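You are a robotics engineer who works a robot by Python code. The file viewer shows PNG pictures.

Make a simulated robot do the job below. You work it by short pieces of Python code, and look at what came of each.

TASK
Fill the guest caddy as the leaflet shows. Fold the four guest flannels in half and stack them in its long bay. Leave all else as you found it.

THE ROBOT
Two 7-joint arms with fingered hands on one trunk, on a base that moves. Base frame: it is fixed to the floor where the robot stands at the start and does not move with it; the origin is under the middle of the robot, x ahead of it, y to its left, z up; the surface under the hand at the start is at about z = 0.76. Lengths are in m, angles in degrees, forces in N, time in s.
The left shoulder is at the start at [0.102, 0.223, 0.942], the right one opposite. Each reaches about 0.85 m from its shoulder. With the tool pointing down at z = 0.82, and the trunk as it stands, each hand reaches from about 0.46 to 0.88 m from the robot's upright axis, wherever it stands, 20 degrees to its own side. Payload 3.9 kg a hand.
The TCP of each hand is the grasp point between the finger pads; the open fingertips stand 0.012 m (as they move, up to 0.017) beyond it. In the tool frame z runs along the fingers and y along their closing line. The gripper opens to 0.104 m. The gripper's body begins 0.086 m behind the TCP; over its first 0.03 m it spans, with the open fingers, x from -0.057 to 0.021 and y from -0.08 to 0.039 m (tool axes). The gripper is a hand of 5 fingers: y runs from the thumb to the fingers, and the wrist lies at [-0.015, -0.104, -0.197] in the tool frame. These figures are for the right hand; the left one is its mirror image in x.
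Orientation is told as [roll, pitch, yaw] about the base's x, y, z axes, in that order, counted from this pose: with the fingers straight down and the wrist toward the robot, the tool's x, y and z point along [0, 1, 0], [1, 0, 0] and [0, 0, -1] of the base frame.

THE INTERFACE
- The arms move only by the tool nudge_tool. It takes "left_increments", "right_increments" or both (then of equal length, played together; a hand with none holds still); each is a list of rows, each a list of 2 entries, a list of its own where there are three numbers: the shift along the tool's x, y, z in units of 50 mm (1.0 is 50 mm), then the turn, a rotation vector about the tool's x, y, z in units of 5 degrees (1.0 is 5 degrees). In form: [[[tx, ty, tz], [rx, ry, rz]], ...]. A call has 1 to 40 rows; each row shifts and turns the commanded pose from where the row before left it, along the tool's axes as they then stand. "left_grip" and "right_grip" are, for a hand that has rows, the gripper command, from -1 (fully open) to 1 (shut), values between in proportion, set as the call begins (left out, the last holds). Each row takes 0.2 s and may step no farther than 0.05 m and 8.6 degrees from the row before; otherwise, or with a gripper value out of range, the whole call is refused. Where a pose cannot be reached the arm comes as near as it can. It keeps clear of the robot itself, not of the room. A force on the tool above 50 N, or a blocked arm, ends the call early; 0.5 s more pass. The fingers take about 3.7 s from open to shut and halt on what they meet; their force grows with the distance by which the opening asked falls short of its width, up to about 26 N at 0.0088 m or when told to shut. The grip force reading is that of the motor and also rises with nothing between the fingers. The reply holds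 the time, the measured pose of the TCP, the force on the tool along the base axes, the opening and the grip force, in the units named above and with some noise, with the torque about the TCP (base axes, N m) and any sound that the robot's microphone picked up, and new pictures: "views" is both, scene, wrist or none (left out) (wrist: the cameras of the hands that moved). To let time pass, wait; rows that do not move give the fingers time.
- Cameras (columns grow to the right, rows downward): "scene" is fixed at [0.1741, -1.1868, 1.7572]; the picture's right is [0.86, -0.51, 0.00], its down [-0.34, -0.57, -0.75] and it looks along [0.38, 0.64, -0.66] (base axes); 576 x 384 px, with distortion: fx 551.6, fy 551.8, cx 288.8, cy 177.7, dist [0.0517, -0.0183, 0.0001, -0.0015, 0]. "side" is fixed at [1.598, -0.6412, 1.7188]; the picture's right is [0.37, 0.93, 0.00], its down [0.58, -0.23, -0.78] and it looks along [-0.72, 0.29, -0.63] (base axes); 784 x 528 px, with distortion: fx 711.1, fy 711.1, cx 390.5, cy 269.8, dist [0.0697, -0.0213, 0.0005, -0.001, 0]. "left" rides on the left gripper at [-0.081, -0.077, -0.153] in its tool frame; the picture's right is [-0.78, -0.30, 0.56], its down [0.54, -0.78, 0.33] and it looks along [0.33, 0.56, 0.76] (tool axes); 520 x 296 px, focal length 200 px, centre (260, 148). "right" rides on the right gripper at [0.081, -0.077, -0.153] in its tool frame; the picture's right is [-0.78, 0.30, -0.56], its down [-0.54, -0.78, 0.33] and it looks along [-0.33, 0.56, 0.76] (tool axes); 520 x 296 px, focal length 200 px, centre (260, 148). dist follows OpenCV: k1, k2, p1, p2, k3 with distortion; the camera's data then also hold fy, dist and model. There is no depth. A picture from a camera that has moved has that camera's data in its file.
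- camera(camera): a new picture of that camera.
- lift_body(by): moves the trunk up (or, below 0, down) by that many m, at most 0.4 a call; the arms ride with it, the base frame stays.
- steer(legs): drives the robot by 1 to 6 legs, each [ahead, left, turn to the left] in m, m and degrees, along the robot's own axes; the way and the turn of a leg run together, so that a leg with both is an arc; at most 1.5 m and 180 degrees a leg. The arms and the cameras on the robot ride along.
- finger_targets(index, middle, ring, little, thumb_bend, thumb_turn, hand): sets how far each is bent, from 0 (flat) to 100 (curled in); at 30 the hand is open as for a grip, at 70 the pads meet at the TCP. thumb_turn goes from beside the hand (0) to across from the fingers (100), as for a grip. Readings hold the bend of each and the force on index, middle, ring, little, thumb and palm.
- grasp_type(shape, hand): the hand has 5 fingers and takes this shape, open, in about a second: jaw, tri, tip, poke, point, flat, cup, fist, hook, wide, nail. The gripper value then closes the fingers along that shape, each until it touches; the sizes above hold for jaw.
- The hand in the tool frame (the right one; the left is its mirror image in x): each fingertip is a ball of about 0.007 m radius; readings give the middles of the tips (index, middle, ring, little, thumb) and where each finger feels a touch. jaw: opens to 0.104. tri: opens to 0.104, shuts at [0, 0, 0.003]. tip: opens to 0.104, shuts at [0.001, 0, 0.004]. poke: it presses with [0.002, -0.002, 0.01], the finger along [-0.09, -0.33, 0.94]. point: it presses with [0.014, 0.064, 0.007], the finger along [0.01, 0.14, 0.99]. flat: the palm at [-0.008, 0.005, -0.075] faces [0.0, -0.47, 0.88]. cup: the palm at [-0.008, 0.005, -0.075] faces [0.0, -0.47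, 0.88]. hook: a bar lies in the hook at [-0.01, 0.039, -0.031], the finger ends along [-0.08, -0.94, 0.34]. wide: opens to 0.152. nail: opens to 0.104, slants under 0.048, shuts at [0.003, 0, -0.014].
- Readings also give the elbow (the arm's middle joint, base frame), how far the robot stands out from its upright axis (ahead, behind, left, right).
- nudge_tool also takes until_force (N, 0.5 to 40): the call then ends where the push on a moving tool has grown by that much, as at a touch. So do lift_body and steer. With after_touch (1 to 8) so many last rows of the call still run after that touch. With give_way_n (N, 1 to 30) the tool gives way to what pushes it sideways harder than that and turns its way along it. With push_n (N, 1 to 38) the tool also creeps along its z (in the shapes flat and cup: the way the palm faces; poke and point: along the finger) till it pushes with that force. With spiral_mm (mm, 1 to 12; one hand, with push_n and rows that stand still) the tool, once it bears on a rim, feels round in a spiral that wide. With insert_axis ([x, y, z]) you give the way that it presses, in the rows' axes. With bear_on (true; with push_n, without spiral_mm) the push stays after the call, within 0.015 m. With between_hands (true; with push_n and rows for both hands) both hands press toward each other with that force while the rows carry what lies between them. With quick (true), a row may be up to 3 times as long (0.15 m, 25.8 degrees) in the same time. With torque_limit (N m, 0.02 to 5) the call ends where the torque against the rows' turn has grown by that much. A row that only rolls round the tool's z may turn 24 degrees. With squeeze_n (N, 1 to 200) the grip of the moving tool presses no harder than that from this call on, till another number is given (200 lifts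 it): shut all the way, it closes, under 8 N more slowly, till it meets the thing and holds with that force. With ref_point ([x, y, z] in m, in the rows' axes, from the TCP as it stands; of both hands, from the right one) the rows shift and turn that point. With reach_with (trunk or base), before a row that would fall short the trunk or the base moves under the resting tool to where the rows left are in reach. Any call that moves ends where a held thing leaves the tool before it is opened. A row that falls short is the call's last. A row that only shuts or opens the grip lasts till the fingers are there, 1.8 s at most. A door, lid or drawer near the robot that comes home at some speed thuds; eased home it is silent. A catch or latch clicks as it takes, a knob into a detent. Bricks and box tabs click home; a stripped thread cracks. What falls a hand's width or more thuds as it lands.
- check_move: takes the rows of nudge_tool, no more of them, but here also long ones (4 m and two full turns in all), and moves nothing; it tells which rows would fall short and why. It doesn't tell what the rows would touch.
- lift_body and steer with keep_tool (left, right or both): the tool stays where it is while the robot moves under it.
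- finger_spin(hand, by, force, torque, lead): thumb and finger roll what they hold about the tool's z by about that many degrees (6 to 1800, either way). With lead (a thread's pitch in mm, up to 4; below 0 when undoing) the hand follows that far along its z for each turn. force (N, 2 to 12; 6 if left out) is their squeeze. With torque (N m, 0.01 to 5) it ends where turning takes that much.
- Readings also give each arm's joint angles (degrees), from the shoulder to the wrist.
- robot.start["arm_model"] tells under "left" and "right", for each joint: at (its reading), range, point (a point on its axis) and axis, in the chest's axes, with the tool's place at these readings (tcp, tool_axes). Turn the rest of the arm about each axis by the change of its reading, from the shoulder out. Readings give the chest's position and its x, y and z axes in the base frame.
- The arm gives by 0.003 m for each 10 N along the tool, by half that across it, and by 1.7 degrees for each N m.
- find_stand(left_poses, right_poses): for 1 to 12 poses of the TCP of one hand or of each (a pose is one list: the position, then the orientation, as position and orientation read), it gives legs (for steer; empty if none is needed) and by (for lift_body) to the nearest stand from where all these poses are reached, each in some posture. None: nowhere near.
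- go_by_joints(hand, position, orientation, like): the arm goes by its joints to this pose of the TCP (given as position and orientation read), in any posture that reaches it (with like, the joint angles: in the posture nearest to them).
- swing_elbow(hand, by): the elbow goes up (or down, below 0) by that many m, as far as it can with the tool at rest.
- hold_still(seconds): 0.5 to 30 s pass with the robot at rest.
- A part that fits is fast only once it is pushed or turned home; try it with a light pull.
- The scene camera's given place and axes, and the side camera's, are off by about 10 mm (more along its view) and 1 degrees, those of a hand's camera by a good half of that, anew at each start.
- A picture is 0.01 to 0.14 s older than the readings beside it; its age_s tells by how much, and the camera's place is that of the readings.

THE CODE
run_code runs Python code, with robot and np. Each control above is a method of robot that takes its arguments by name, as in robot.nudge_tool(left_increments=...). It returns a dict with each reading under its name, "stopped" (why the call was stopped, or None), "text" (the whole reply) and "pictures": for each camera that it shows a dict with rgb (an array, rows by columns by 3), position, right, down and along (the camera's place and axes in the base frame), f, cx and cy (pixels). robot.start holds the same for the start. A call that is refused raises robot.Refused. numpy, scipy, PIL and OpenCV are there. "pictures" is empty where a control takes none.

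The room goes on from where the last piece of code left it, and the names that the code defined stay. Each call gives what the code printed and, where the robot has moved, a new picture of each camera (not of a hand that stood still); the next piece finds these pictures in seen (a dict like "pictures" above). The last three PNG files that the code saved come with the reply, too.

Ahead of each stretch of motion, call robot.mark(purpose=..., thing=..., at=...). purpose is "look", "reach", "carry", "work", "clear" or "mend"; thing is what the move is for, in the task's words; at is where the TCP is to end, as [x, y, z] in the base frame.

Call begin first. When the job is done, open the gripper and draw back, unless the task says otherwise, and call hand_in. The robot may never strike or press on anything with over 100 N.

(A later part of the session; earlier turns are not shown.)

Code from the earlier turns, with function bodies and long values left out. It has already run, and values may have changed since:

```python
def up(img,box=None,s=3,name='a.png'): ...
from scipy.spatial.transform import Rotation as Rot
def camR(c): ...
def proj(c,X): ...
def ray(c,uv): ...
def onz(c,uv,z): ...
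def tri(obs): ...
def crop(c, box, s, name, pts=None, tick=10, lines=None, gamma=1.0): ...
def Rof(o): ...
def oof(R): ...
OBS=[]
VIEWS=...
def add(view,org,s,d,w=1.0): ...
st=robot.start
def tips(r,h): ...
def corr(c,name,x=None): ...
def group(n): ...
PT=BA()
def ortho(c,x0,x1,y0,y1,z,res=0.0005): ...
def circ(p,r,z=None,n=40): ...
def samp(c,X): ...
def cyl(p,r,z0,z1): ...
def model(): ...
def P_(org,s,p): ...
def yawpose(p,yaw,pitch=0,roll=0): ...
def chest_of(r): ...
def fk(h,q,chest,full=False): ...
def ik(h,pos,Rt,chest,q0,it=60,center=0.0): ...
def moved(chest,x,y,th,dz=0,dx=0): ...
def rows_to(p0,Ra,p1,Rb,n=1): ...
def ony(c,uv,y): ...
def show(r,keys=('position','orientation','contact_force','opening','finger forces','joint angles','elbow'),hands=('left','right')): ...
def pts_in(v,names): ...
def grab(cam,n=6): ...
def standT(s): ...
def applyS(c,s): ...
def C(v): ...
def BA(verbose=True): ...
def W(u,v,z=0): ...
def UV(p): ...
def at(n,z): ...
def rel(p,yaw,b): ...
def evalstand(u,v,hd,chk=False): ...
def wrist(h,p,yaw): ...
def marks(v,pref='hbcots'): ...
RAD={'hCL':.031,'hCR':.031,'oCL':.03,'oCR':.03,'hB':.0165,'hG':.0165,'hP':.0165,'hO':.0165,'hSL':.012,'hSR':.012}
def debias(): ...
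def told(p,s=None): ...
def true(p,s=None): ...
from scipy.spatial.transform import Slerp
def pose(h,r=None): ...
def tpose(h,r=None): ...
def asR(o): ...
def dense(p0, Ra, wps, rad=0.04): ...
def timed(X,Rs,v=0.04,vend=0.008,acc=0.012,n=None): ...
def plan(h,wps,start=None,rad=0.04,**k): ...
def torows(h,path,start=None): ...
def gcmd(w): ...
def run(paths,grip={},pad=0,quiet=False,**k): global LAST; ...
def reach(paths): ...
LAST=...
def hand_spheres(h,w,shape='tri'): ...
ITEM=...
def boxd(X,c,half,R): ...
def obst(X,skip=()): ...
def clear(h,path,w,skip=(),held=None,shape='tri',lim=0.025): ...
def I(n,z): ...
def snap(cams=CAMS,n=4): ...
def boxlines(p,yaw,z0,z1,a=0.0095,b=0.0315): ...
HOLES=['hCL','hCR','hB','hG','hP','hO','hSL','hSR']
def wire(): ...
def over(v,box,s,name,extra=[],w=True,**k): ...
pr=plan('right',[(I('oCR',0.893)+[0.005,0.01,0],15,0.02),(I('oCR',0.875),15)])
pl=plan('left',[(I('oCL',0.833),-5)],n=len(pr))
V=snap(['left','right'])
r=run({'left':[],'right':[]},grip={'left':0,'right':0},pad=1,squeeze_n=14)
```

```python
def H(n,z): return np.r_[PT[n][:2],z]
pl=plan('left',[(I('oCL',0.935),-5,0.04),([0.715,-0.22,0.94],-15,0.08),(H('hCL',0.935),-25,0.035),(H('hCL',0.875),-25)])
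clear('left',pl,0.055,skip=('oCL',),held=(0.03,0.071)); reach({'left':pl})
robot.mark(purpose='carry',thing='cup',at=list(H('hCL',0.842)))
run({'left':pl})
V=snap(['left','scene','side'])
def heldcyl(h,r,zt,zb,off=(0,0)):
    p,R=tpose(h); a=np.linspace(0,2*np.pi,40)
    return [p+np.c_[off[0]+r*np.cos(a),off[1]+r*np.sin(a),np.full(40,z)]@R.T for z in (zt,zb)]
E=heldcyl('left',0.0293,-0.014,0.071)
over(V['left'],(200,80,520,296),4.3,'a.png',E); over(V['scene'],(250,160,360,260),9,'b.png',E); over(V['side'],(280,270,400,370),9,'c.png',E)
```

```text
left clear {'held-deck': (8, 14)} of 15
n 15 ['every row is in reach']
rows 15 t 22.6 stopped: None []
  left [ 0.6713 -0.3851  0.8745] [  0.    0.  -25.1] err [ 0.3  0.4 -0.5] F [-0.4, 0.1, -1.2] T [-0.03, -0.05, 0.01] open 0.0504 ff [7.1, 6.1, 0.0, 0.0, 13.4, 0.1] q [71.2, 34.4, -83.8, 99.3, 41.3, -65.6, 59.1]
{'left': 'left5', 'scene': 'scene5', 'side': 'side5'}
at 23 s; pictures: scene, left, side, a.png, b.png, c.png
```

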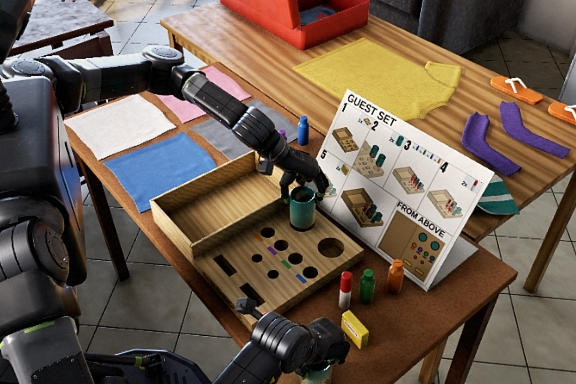

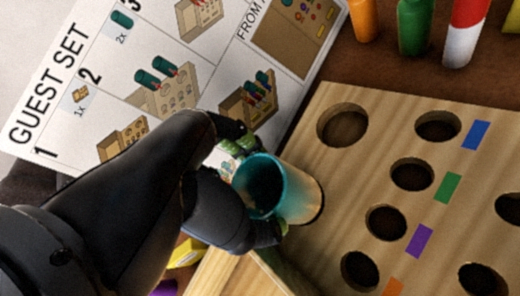

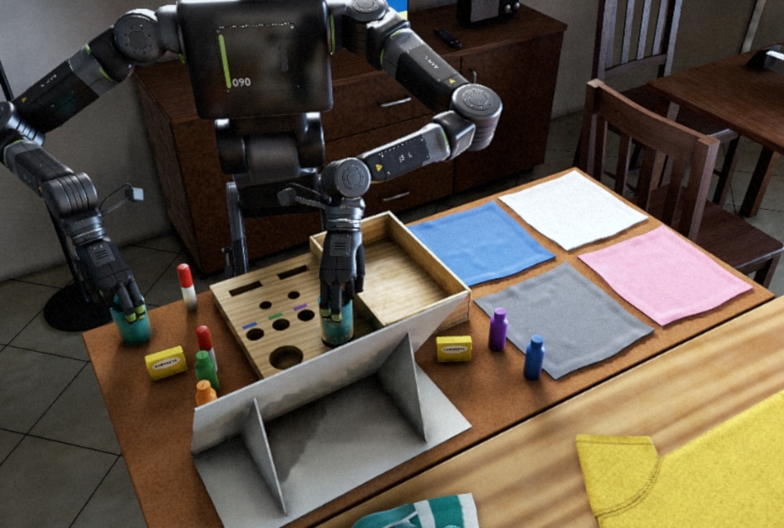

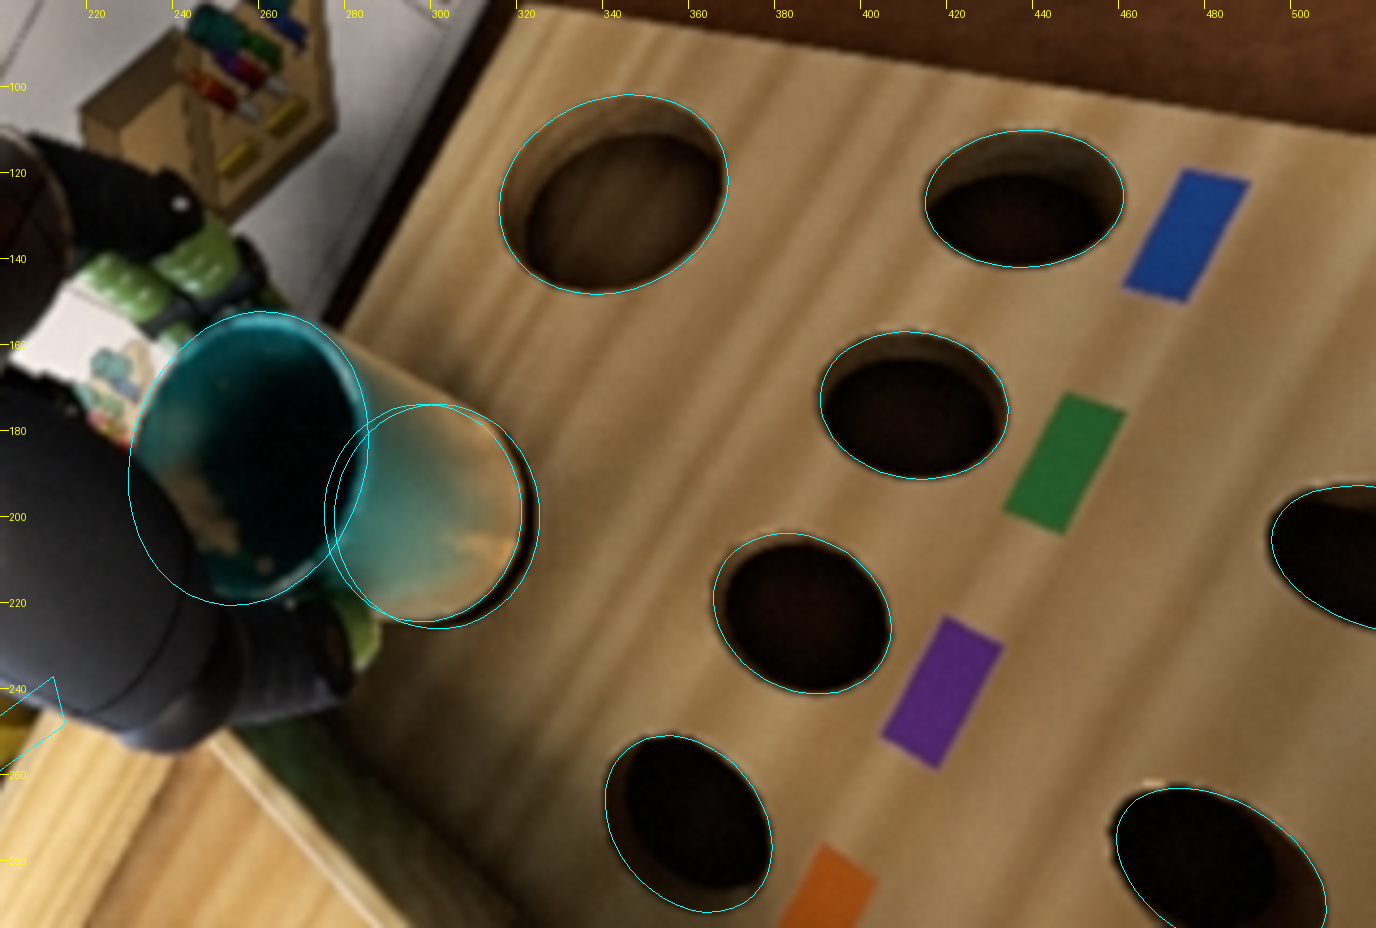

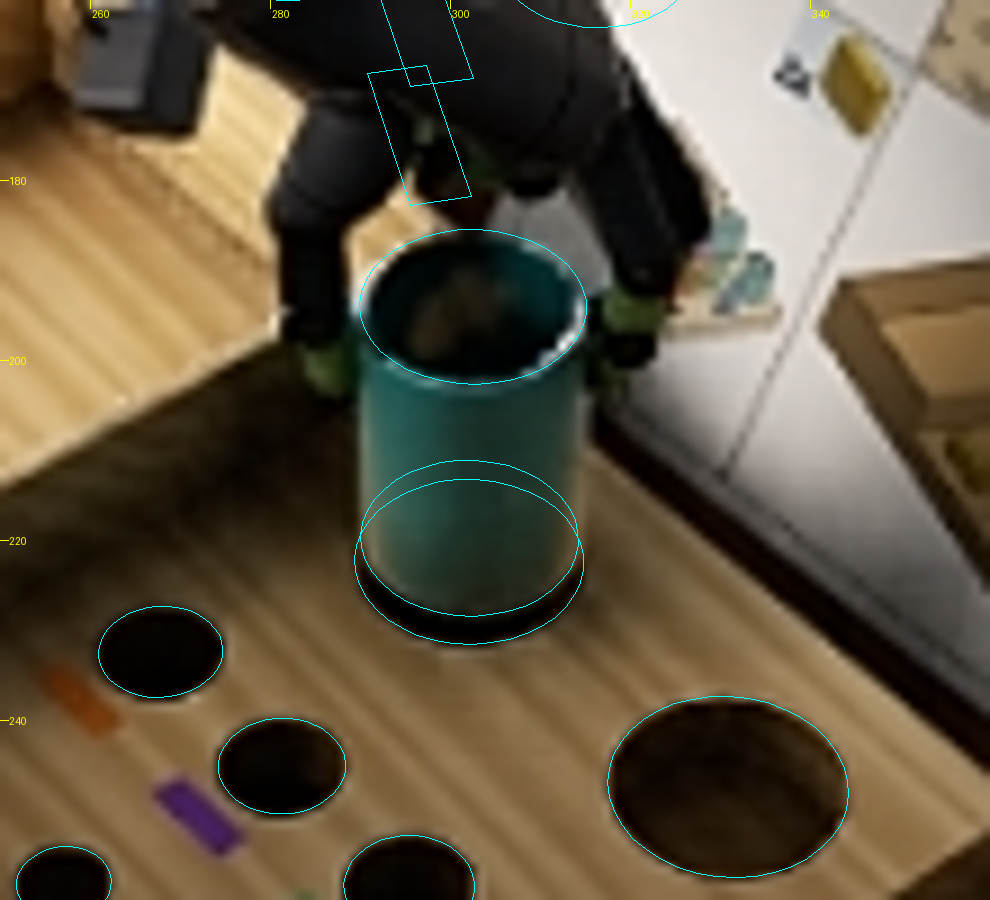

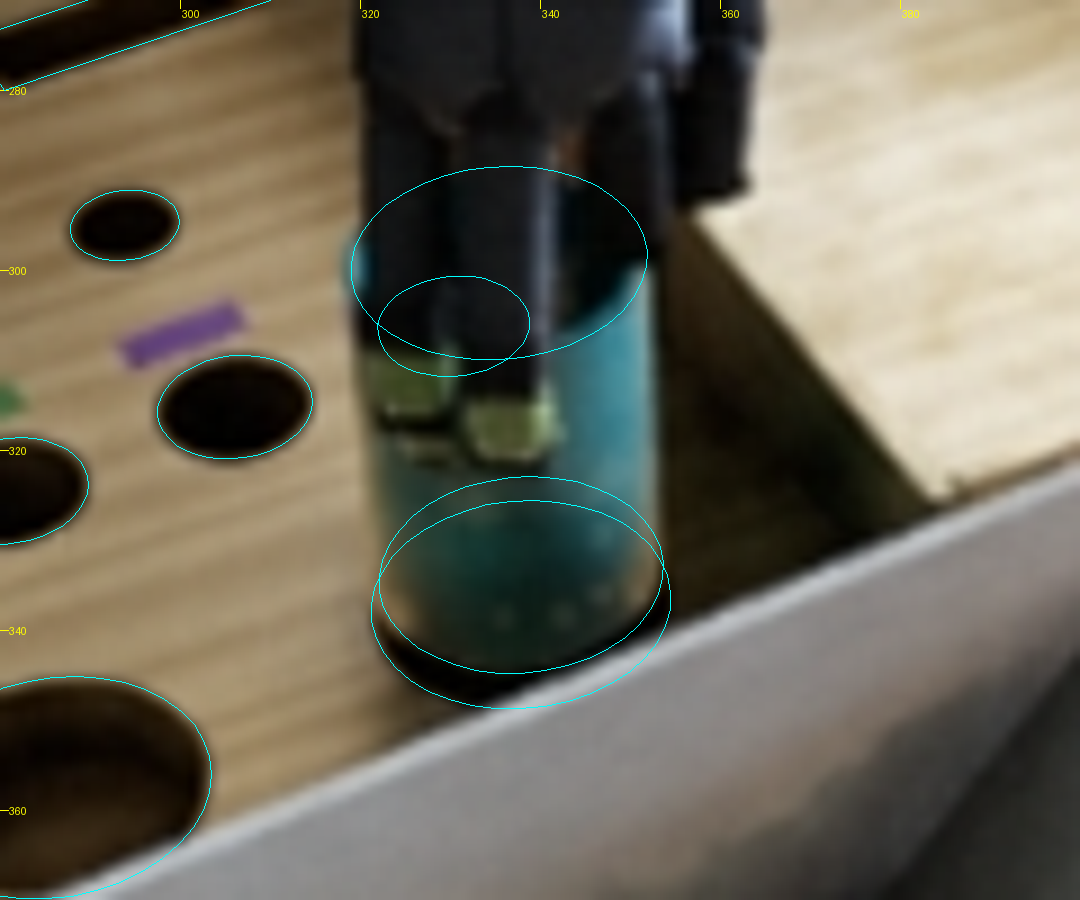

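```python
def line(h,p1,R1=None,step=0.004):
    p,R=tpose(h); R1=R if R1 is None else asR(R1); n=max(1,int(np.ceil(np.linalg.norm(np.array(p1)-p)/step)))
    sl=Slerp([0,1],Rot.from_matrix([R,R1]))
    return [(p+(np.array(p1)-p)*(i+1)/n,sl((i+1)/n).as_matrix()) for i in range(n)]
r=run({'left':line('left',H('hCL',0.832),-25)},until_force=3,views='wrist')
```

```text
rows 11 t 25.2 stopped: stopped in row 11 (left hand): the force on the tool changed by as much as was asked; the commanded pose now lies on the row's line, as far along as the tool got []
  left [ 0.6706 -0.3854  0.8429] [  0.    0.1 -25.1] err [-0.4  0.1 10.9] F [-0.3, -0.2, 0.3] T [0.03, 0.02, 0.02] open 0.0504 ff [7.3, 6.2, 0.0, 0.0, 13.4, 0.0] q [67.8, 33.6, -84.5, 96.9, 38.0, -62.8, 59.6]
at 25 s; pictures: scene, left, side
```

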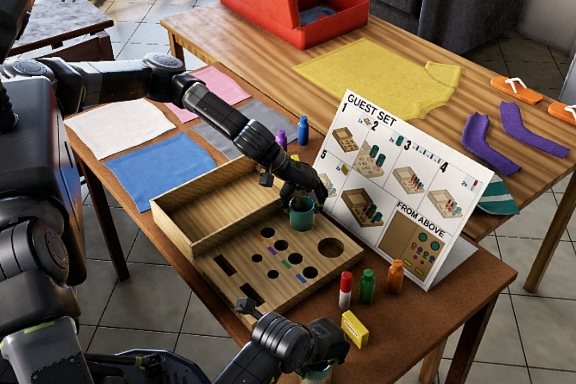

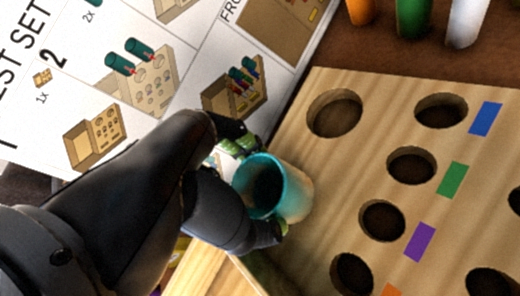

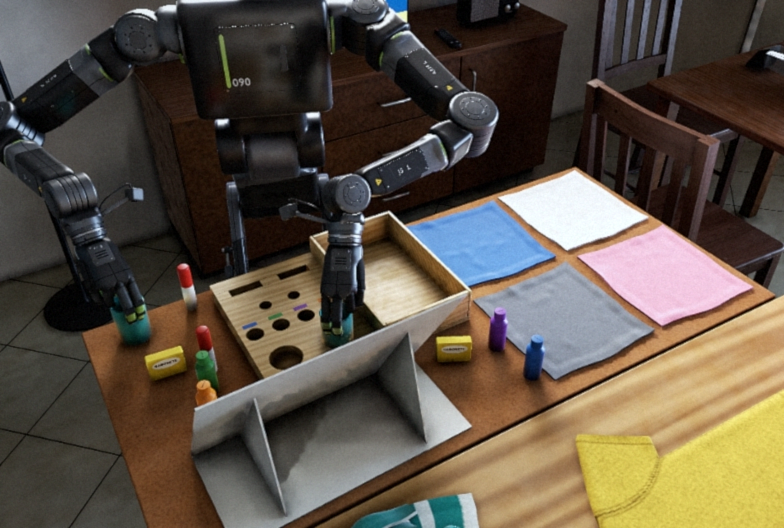

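```python
over('left5',(300,90,520,296),5,'a.png',[circ(PT[h],RAD[h],0.772) for h in HOLES])
robot.mark(purpose='clear',thing='cup',at=list(H('hCL',0.92)))
r=run({'left':[]},grip={'left':0.074},pad=1)
ITEM['oCL']['p']=PT['hCL'][:2].copy(); ITEM['oCL']['top']=0.857
pl=plan('left',[(H('hCL',0.925),-25,0.04),([0.705,-0.22,0.94],-12,0.08),(I('oB',0.925)+[-0.02,-0.01,0],0,0.03),(I('oB',0.885),0)])
pr=plan('right',[(I('oCR',0.955),15,0.05),([0.56,-0.59,0.955],18,0.06),(H('hCR',0.95),22,0.04),(H('hCR',0.875),22)],v=0.035)
clear('left',pl,0.074); clear('right',pr,0.055,skip=('oCR',),held=(0.03,0.071)); reach({'left':pl,'right':pr})
def gap(pl,pr,wl=0.06,wr=0.06,shape='tri'):
    A=hand_spheres('left',wl,shape);B=hand_spheres('right',wr,shape); m=[]
    for i in range(max(len(pl),len(pr))):
        p,R=pl[min(i,len(pl)-1)]; q,Q=pr[min(i,len(pr)-1)]
        a=p+A[:,:3]@R.T; b=q+B[:,:3]@Q.T
        m.append((np.linalg.norm(a[:,None]-b[None],axis=2)-A[:,3][:,None]-B[:,3][None]).min())
    print('hand gap',round(min(m),3),int(np.argmin(m)))
gap(pl,pr)
```

```text
rows 1 t 26.9 stopped: None []
  left [ 0.6709 -0.3851  0.8429] [  0.    0.  -25.1] err None F [-0.2, 0.0, 0.1] T [-0.01, -0.01, 0.01] open 0.0738 ff [0.0, 0.1, 0.0, 0.0, 0.0, 0.1] q [67.8, 33.6, -84.5, 96.9, 37.9, -62.7, 59.6]
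left clear {'oCL': (6, 0)} of 15
right clear {'held-deck': (8, 16)} of 17
n 17 ['every row is in reach']
hand gap 0.253 1
at 27 s; pictures: scene, left, side, a.png
```

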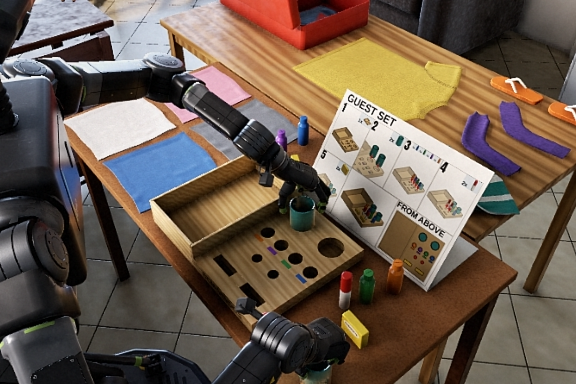

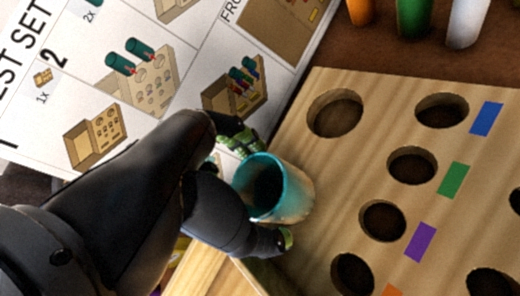

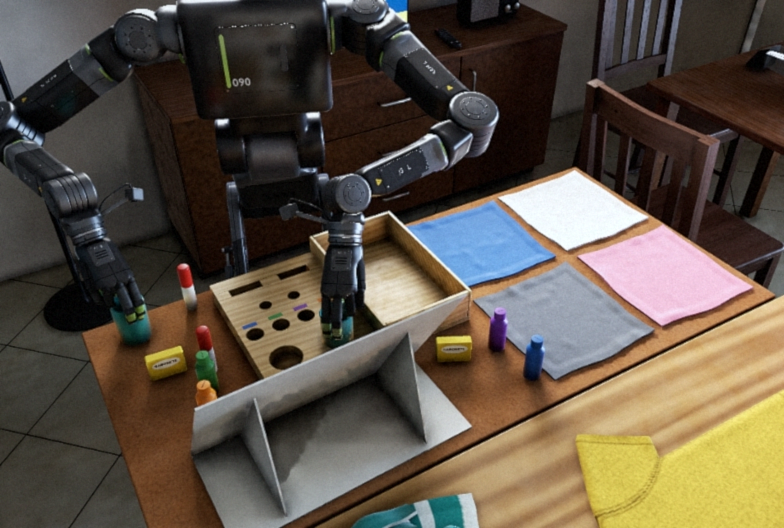

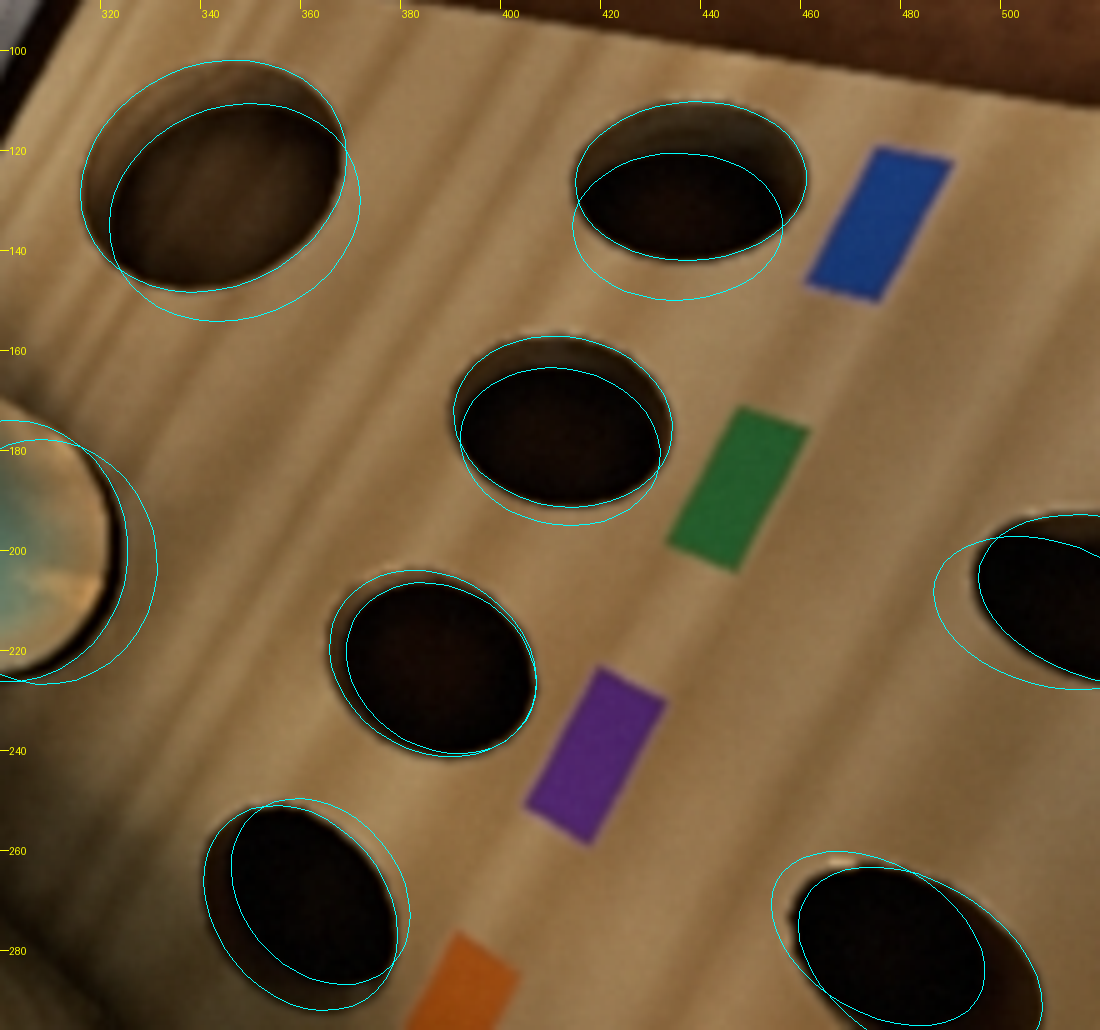

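```python
robot.mark(purpose='carry',thing='cup',at=list(H('hCR',0.843)))
run({'left':pl,'right':pr})
V=snap(['left','right','scene'])
E=heldcyl('right',0.0293,-0.014,0.071)
over(V['right'],(0,80,320,296),4,'a.png',E); over(V['left'],(200,100,460,296),4.5,'b.png')
```

```text
rows 17 t 31.6 stopped: None []
  left [ 0.8616 -0.0809  0.8845] [ 0.  -0.1  0.2] err [ 0.   0.4 -0.5] F [-0.3, 0.0, 0.1] T [-0.01, -0.03, 0.01] open 0.074 ff [0.1, 0.0, 0.0, 0.0, 0.0, 0.0] q [73.8, 47.2, -76.8, 58.0, 62.2, -49.9, 29.7]
  right [ 0.6865 -0.4867  0.875 ] [-0.1  0.1 22.1] err [ 0.3  1.8 -0. ] F [0.0, 0.0, -1.1] T [-0.01, 0.01, 0.01] open 0.0508 ff [7.2, 7.0, 0.0, 0.0, 13.6, 0.0] q [53.5, 14.1, -51.1, 81.7, 38.7, -70.7, 13.9]
{'left': 'left6', 'right': 'right6', 'scene': 'scene6'}
at 32 s; pictures: scene, right, left, side, a.png, b.png
```

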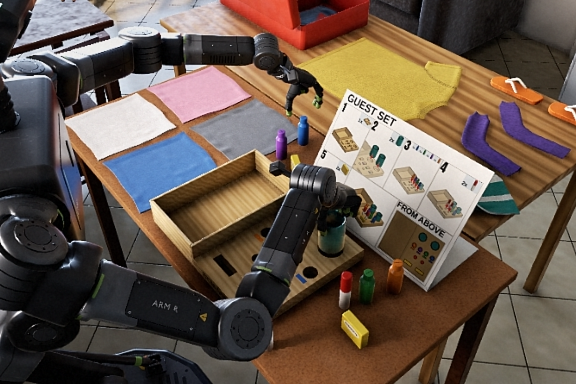

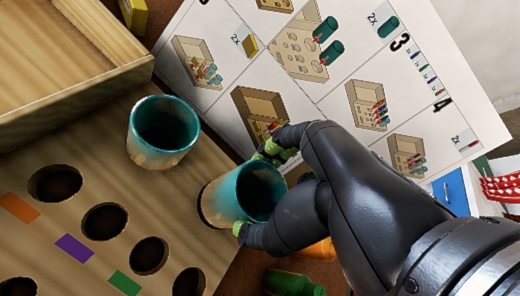

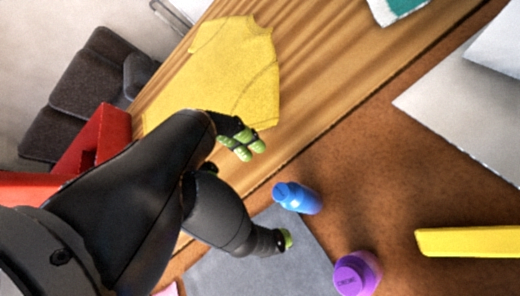

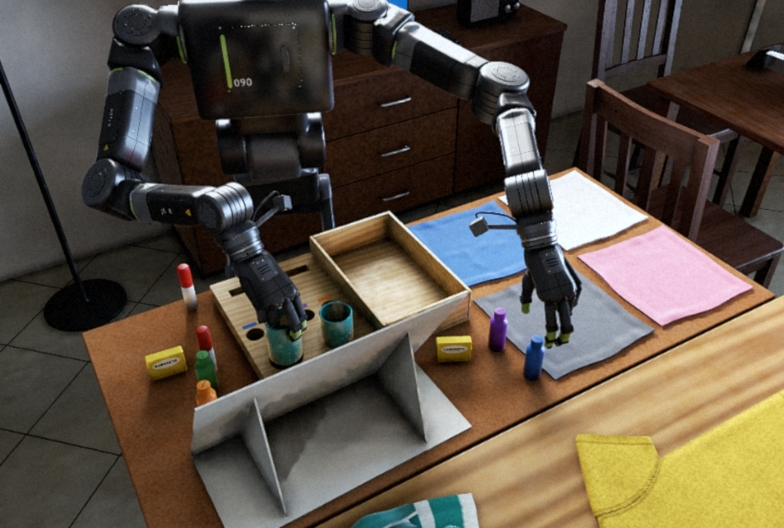

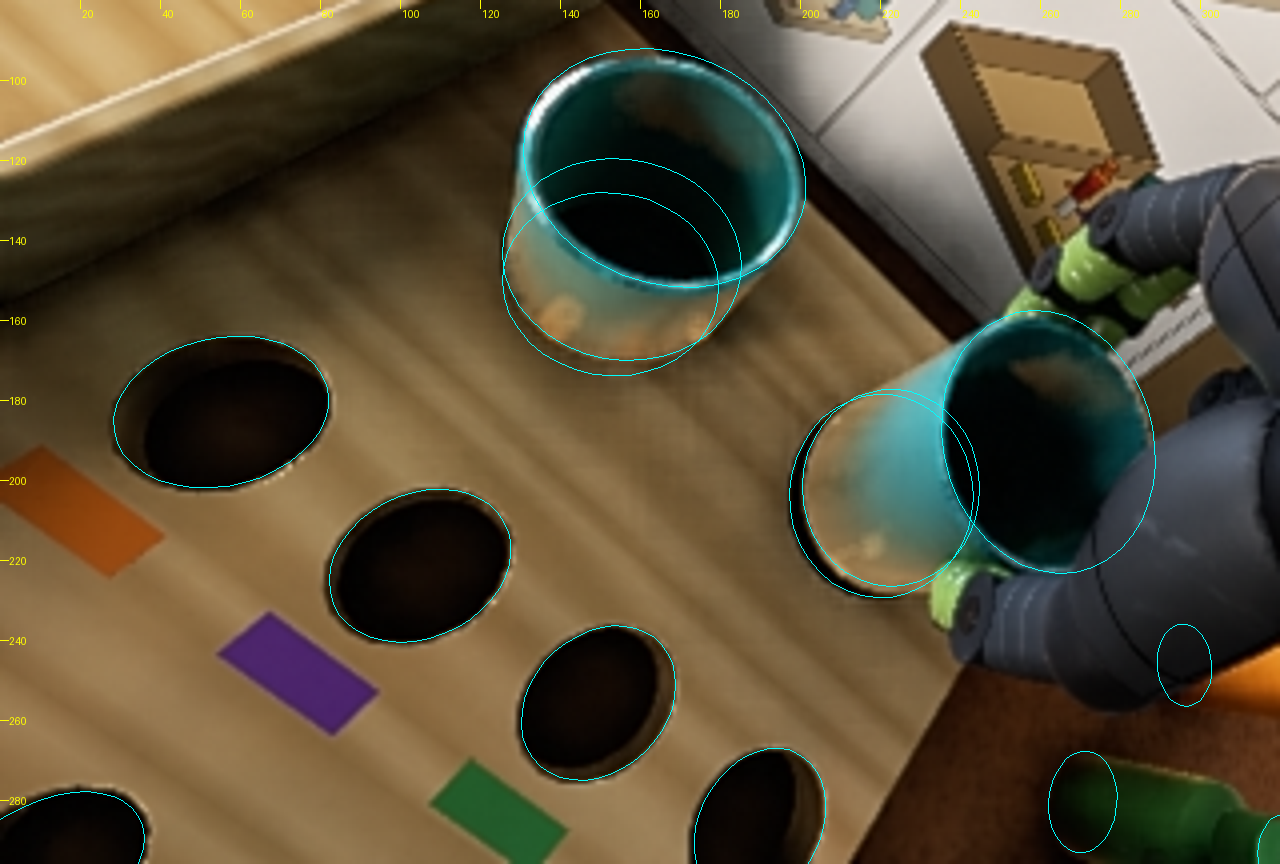

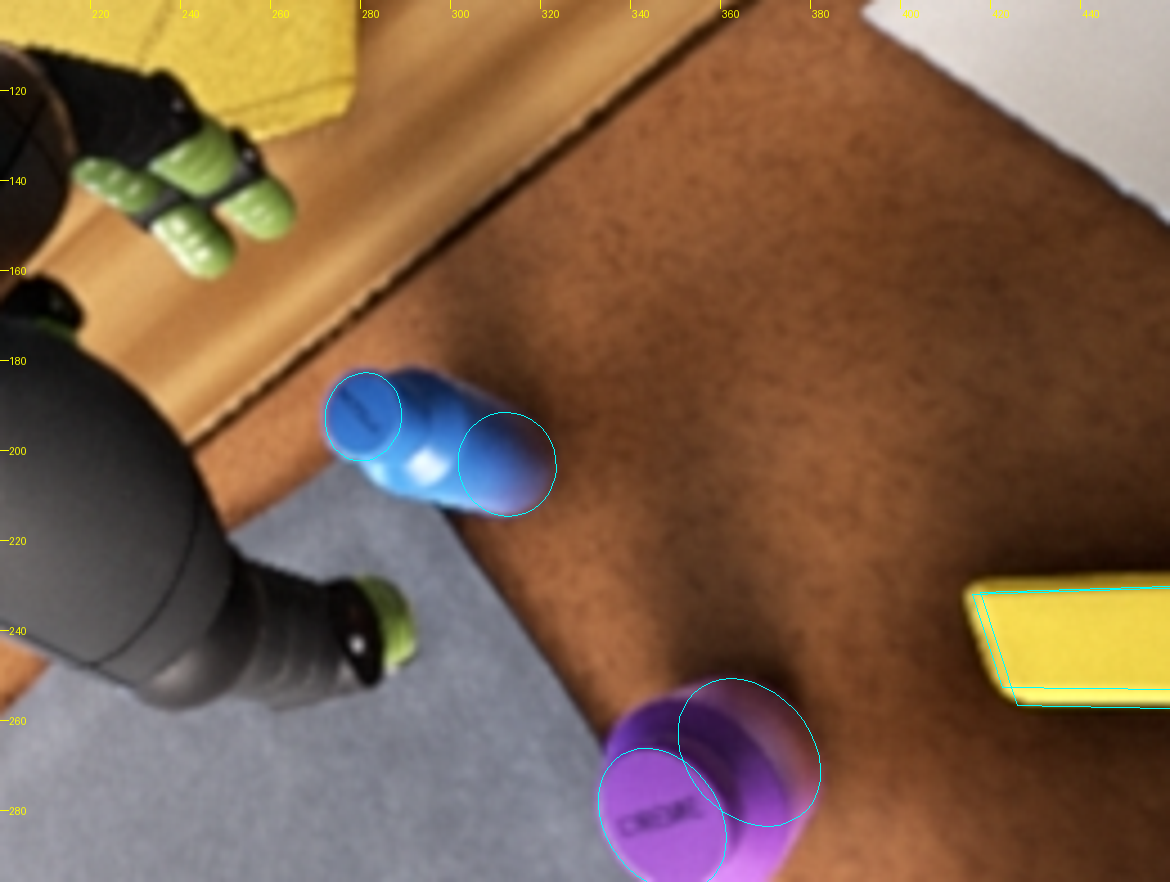

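```python
def mount(h,v,r):
    c=VIEWS[v][1]; p,R=pose(h,r); return R.T@(c['position']-p), R.T@camR(c).T
for h in ['left','right']:
    print(h,mount(h,h+'0',st)[0],mount(h,h+'6',LAST)[0])
def insert_path(h,xy,R,zabove,zend,step=0.004):
    p,_=tpose(h); R=asR(R); a=np.r_[xy[:2],zabove]
    n=int(np.ceil((zabove-zend)/step))
    return [(a*0.6+p*0.4+np.r_[(a-p)[:2]*0.4,0],R),(a,R)]+[(np.r_[xy[:2],zabove-step*(i+1)],R) for i in range(n)]
r=run({'right':insert_path('right',H('hCR',0)+[0,0.0003,0],22,0.869,0.835)},until_force=3)
```

```text
left [-0.0816 -0.0767 -0.1524] [-0.0815 -0.0765 -0.1524]
right [ 0.0809 -0.0767 -0.1522] [ 0.0809 -0.0767 -0.1524]
rows 11 t 34.3 stopped: stopped in row 11 (right hand): the force on the tool changed by as much as was asked; the commanded pose now lies on the row's line, as far along as the tool got []
  right [ 0.6863 -0.4876  0.8433] [-0.1  0.2 22.1] err [ 0.1  0.6 10.3] F [0.1, -0.2, -0.2] T [0.01, 0.02, 0.01] open 0.0508 ff [7.5, 6.8, 0.1, 0.1, 13.7, 0.0] q [51.0, 13.8, -51.8, 79.2, 37.3, -66.7, 12.8]
at 34 s; pictures: scene, right, side
```

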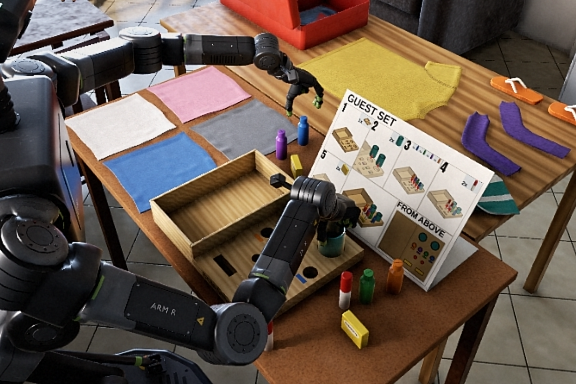

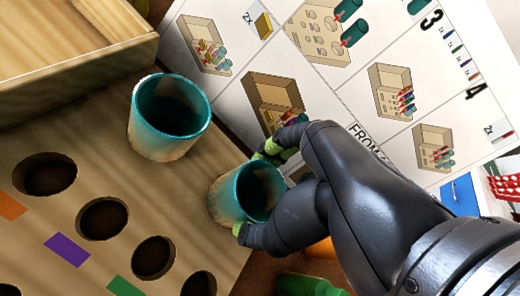

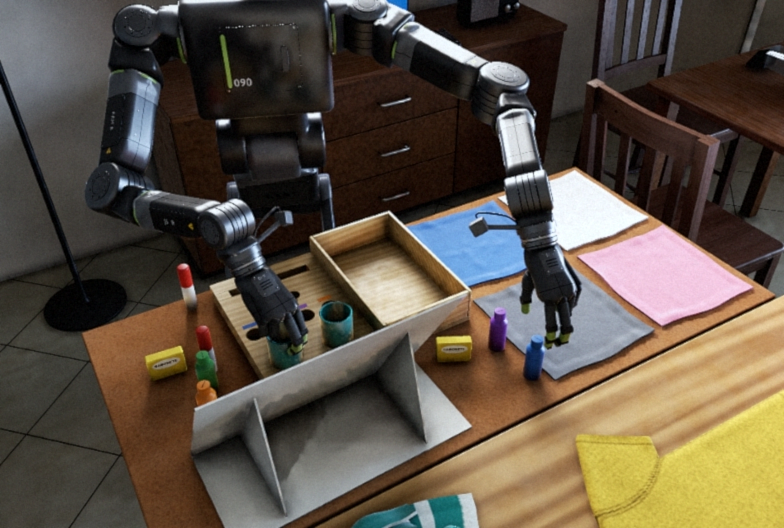

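```python
ITEM['oCR']['p']=PT['hCR'][:2].copy(); ITEM['oCR']['top']=0.857
robot.mark(purpose='reach',thing='blue bottle',at=list(I('oB',0.849)))
pl=line('left',I('oB',0.849),0,step=0.006)
clear('left',pl,0.06)
run({'left':pl,'right':[]},grip={'left':0.04,'right':0.074})
pr=plan('right',[(H('hCR',0.92),24,0.035),(I('oG',0.92),38,0.03),(I('oG',0.893),38)])
clear('right',pr,0.074); reach({'right':pr})
clear('right',[(I('oG',0.849),asR(38))],0.04); clear('right',[(I('oG',0.87),asR(38))],0.06)
V=snap(['left']); over(V['left'],(200,100,460,296),4.5,'b.png')
```

```text
left clear {'oB': (13, 2)} of 6
rows 6 t 35.9 stopped: None []
  left [ 0.8624 -0.0806  0.8492] [ 0.  -0.1  0.2] err [0.8 0.7 0.2] F [-0.3, 0.1, -0.2] T [-0.04, -0.05, -0.01] open 0.0396 ff [0.0, 0.0, 0.0, 0.0, 0.0, 0.1] q [70.5, 45.1, -76.5, 54.3, 61.6, -45.9, 29.0]
  right [ 0.6864 -0.4887  0.8431] [-0.1  0.2 22.1] err None F [0.2, 0.1, 0.2] T [-0.02, 0.04, 0.0] open 0.0748 ff [0.0, 0.1, 0.0, 0.1, 0.0, 0.0] q [51.0, 13.9, -51.7, 79.2, 37.3, -66.7, 12.7]
right clear {'oCR': (6, 0)} of 9
n 9 ['every row is in reach']
right clear {'oG': (4, 0), 'oO': (20, 0), 'oS2': (18, 0)} of 1
right clear {'oG': (15, 0), 'oO': (21, 0), 'oS2': (20, 0)} of 1
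{'left': 'left7'}
at 36 s; pictures: scene, right, left, side, b.png
```

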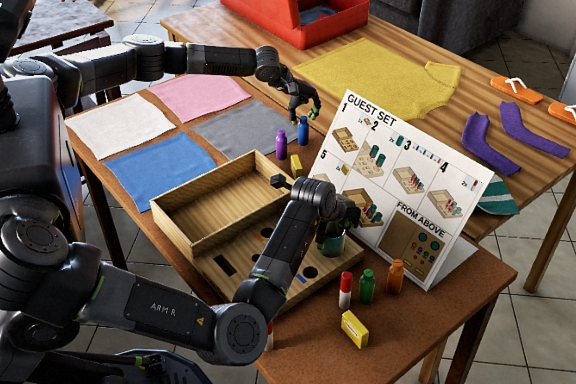

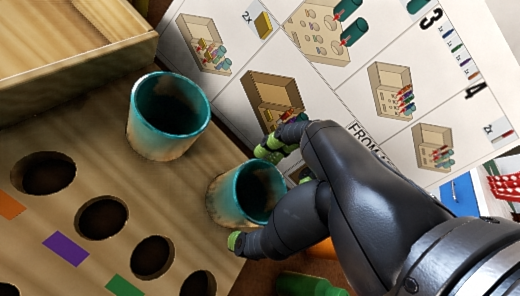

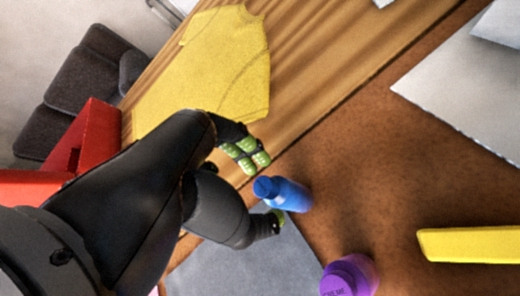

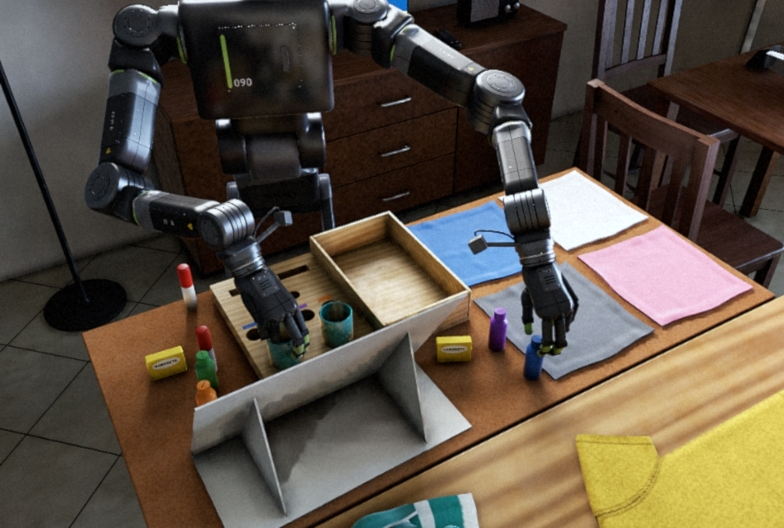

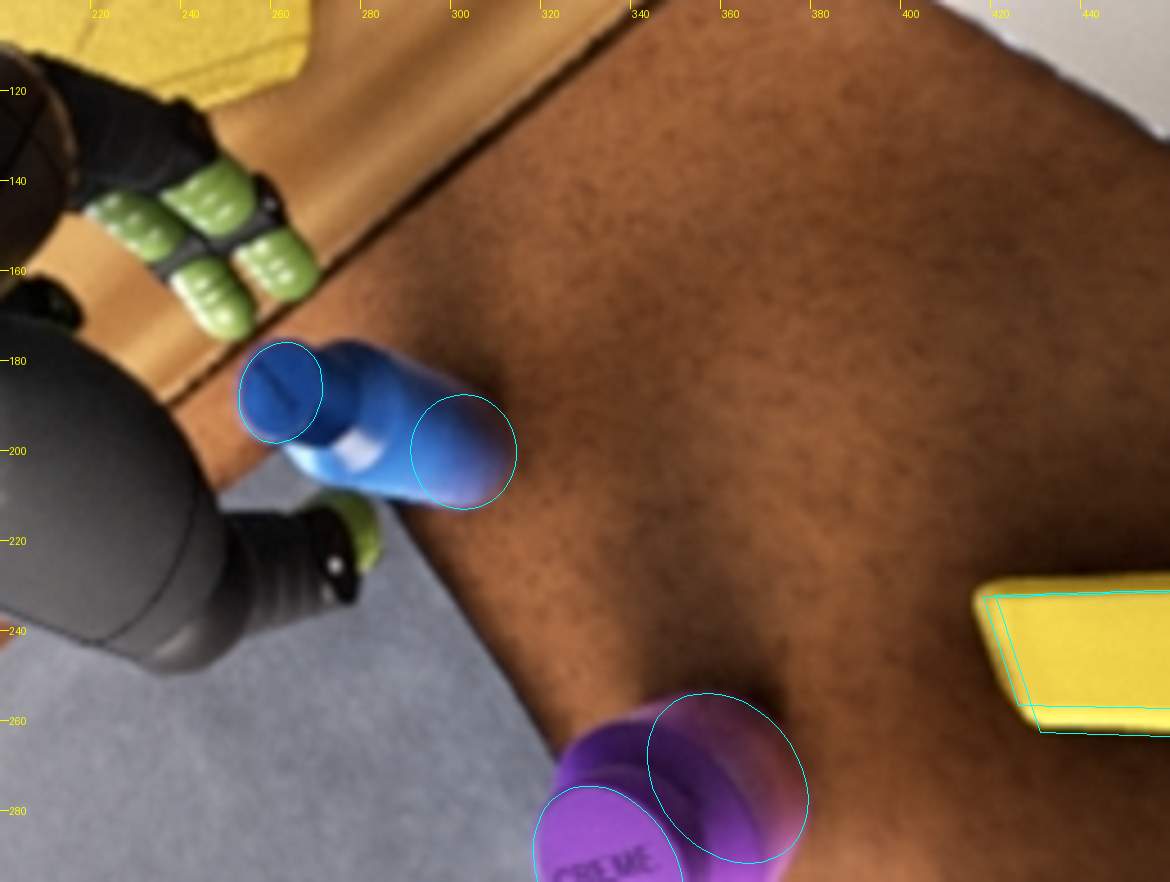

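```python
r=run({'left':[],'right':pr},grip={'left':0},squeeze_n=10)
print(r['left_fingertips'],r['left_touch'])
V=snap(['left','right'])
over(V['left'],(220,130,360,250),8,'a.png',heldcyl('left',0.0155,0.087,0.087)); over(V['right'],(120,100,340,290),5,'b.png')
```

```text
rows 9 t 38.3 stopped: None []
  left [ 0.8617 -0.081   0.8493] [ 0.  -0.1  0.2] err None F [-0.4, 0.0, 0.0] T [-0.01, -0.06, 0.01] open 0.0136 ff [3.4, 3.8, 0.0, 0.0, 7.5, 0.1] q [70.4, 45.3, -76.6, 54.5, 61.5, -45.9, 29.2]
  right [ 0.6831 -0.6278  0.8919] [-0.1 -0.1 37.8] err [-1.  -0.  -1.1] F [-0.1, 0.1, -0.1] T [-0.01, -0.01, 0.0] open 0.0748 ff [0.0, 0.0, 0.0, 0.0, 0.1, 0.0] q [55.0, 27.2, -41.8, 74.8, 63.7, -70.5, -22.7]
[[-0.0094, 0.0138, 0.0041], [0.0092, 0.0127, 0.0033], [0.0238, -0.0053, -0.0644], [0.0353, -0.0069, -0.0689], [-0.0007, -0.0148, 0.0024]] [[-0.0055, 0.0102, 0.0049], [0.0061, 0.0089, 0.0044], None, None, [-0.0012, -0.0088, 0.0019]]
{'left': 'left8', 'right': 'right8'}
at 38 s; pictures: scene, right, left, side, a.png, b.png
```

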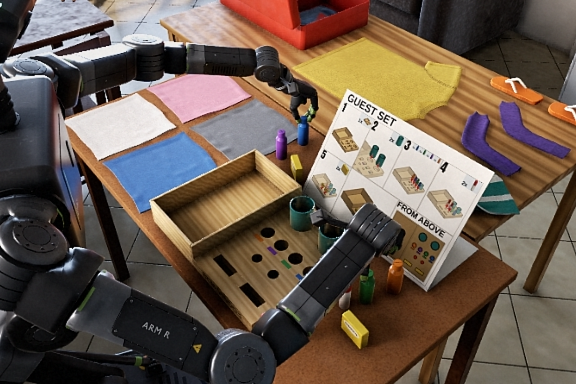

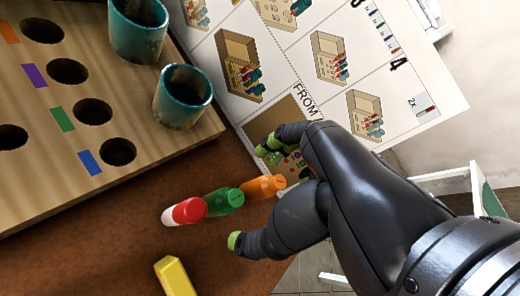

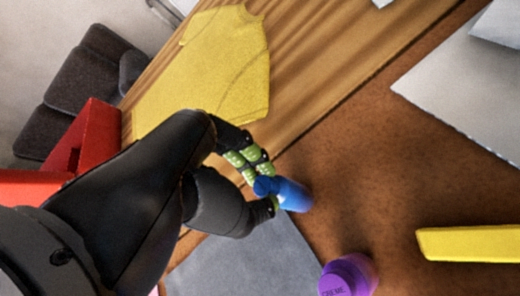

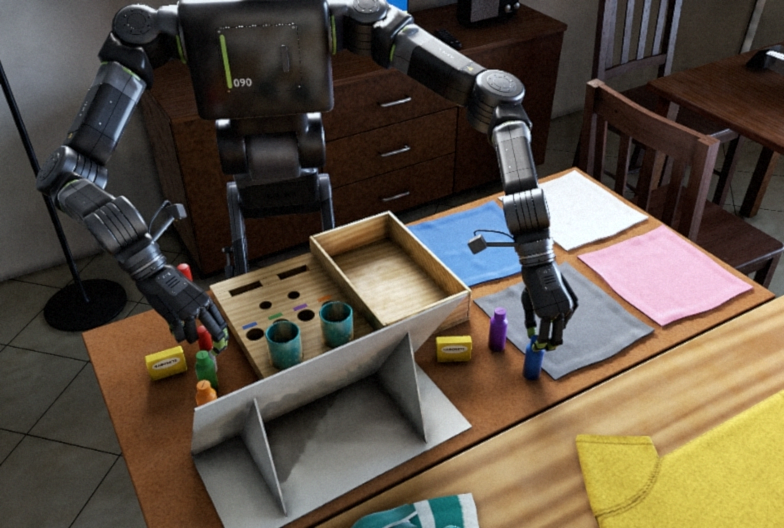

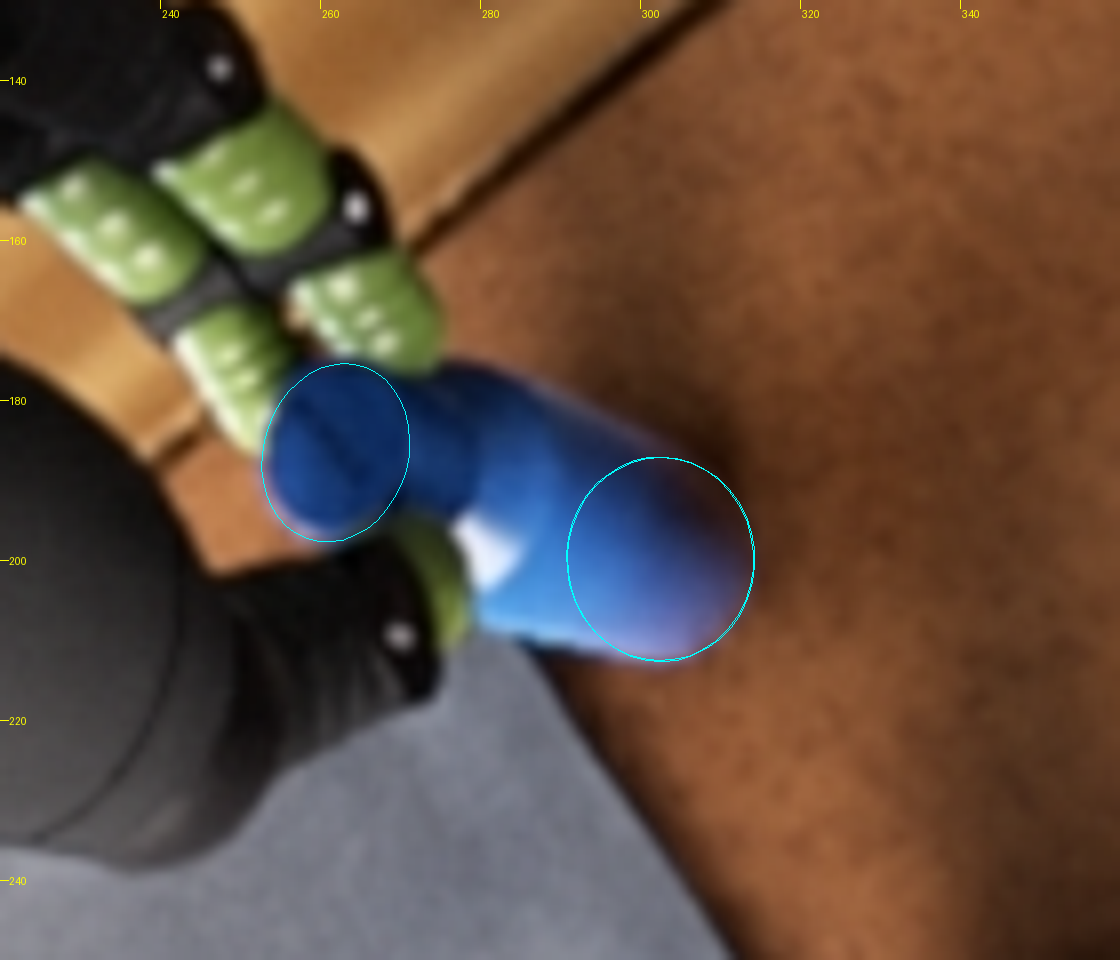

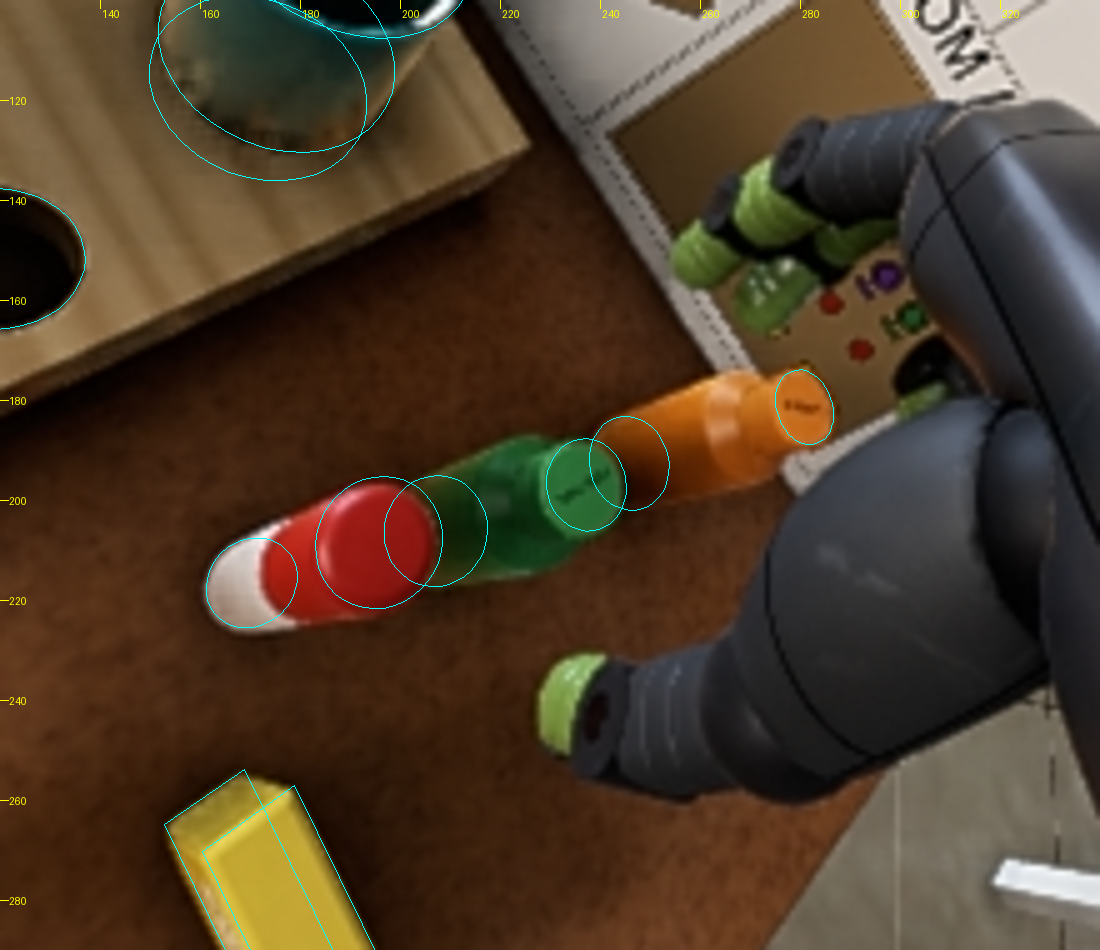

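```python
for yw in (-20,-30,-45):
    pl=plan('left',[(I('oB',0.962),0,0.04),([0.70,-0.2,0.965],yw*0.4,0.1),([0.585,-0.40,0.955],yw,0.06),(H('hB',0.94),yw,0.035),(H('hB',0.890),yw)])
    pr=line('right',I('oG',0.849),38,step=0.005)
    clear('left',pl,0.02,skip=('oB',),held=(0.0155,0.087)); gap(pl,pr,0.02,0.04)
    pl2=pl+[(H('hB',0.859),asR(yw))]; gap(pl2,pr,0.035,0.02); clear('left',pl2[-1:],0.035); reach({'left':pl2,'right':pr})
```

```text
left clear {'held-deck': (7, 20), 'held-oCL': (25, 12), 'held-oP': (22, 4)} of 21
hand gap 0.036 20
hand gap 0.027 21
left clear {} of 1
n 22 ['every row is in reach']
left clear {'held-deck': (7, 20), 'held-oCL': (25, 12), 'held-oP': (22, 4)} of 21
hand gap 0.043 18
hand gap 0.042 21
left clear {} of 1
n 22 ['every row is in reach']
left clear {'held-deck': (7, 20), 'held-oP': (22, 4)} of 21
hand gap 0.038 18
hand gap 0.038 18
left clear {} of 1
n 22 ['every row is in reach']
at 38 s; pictures: scene, side
```

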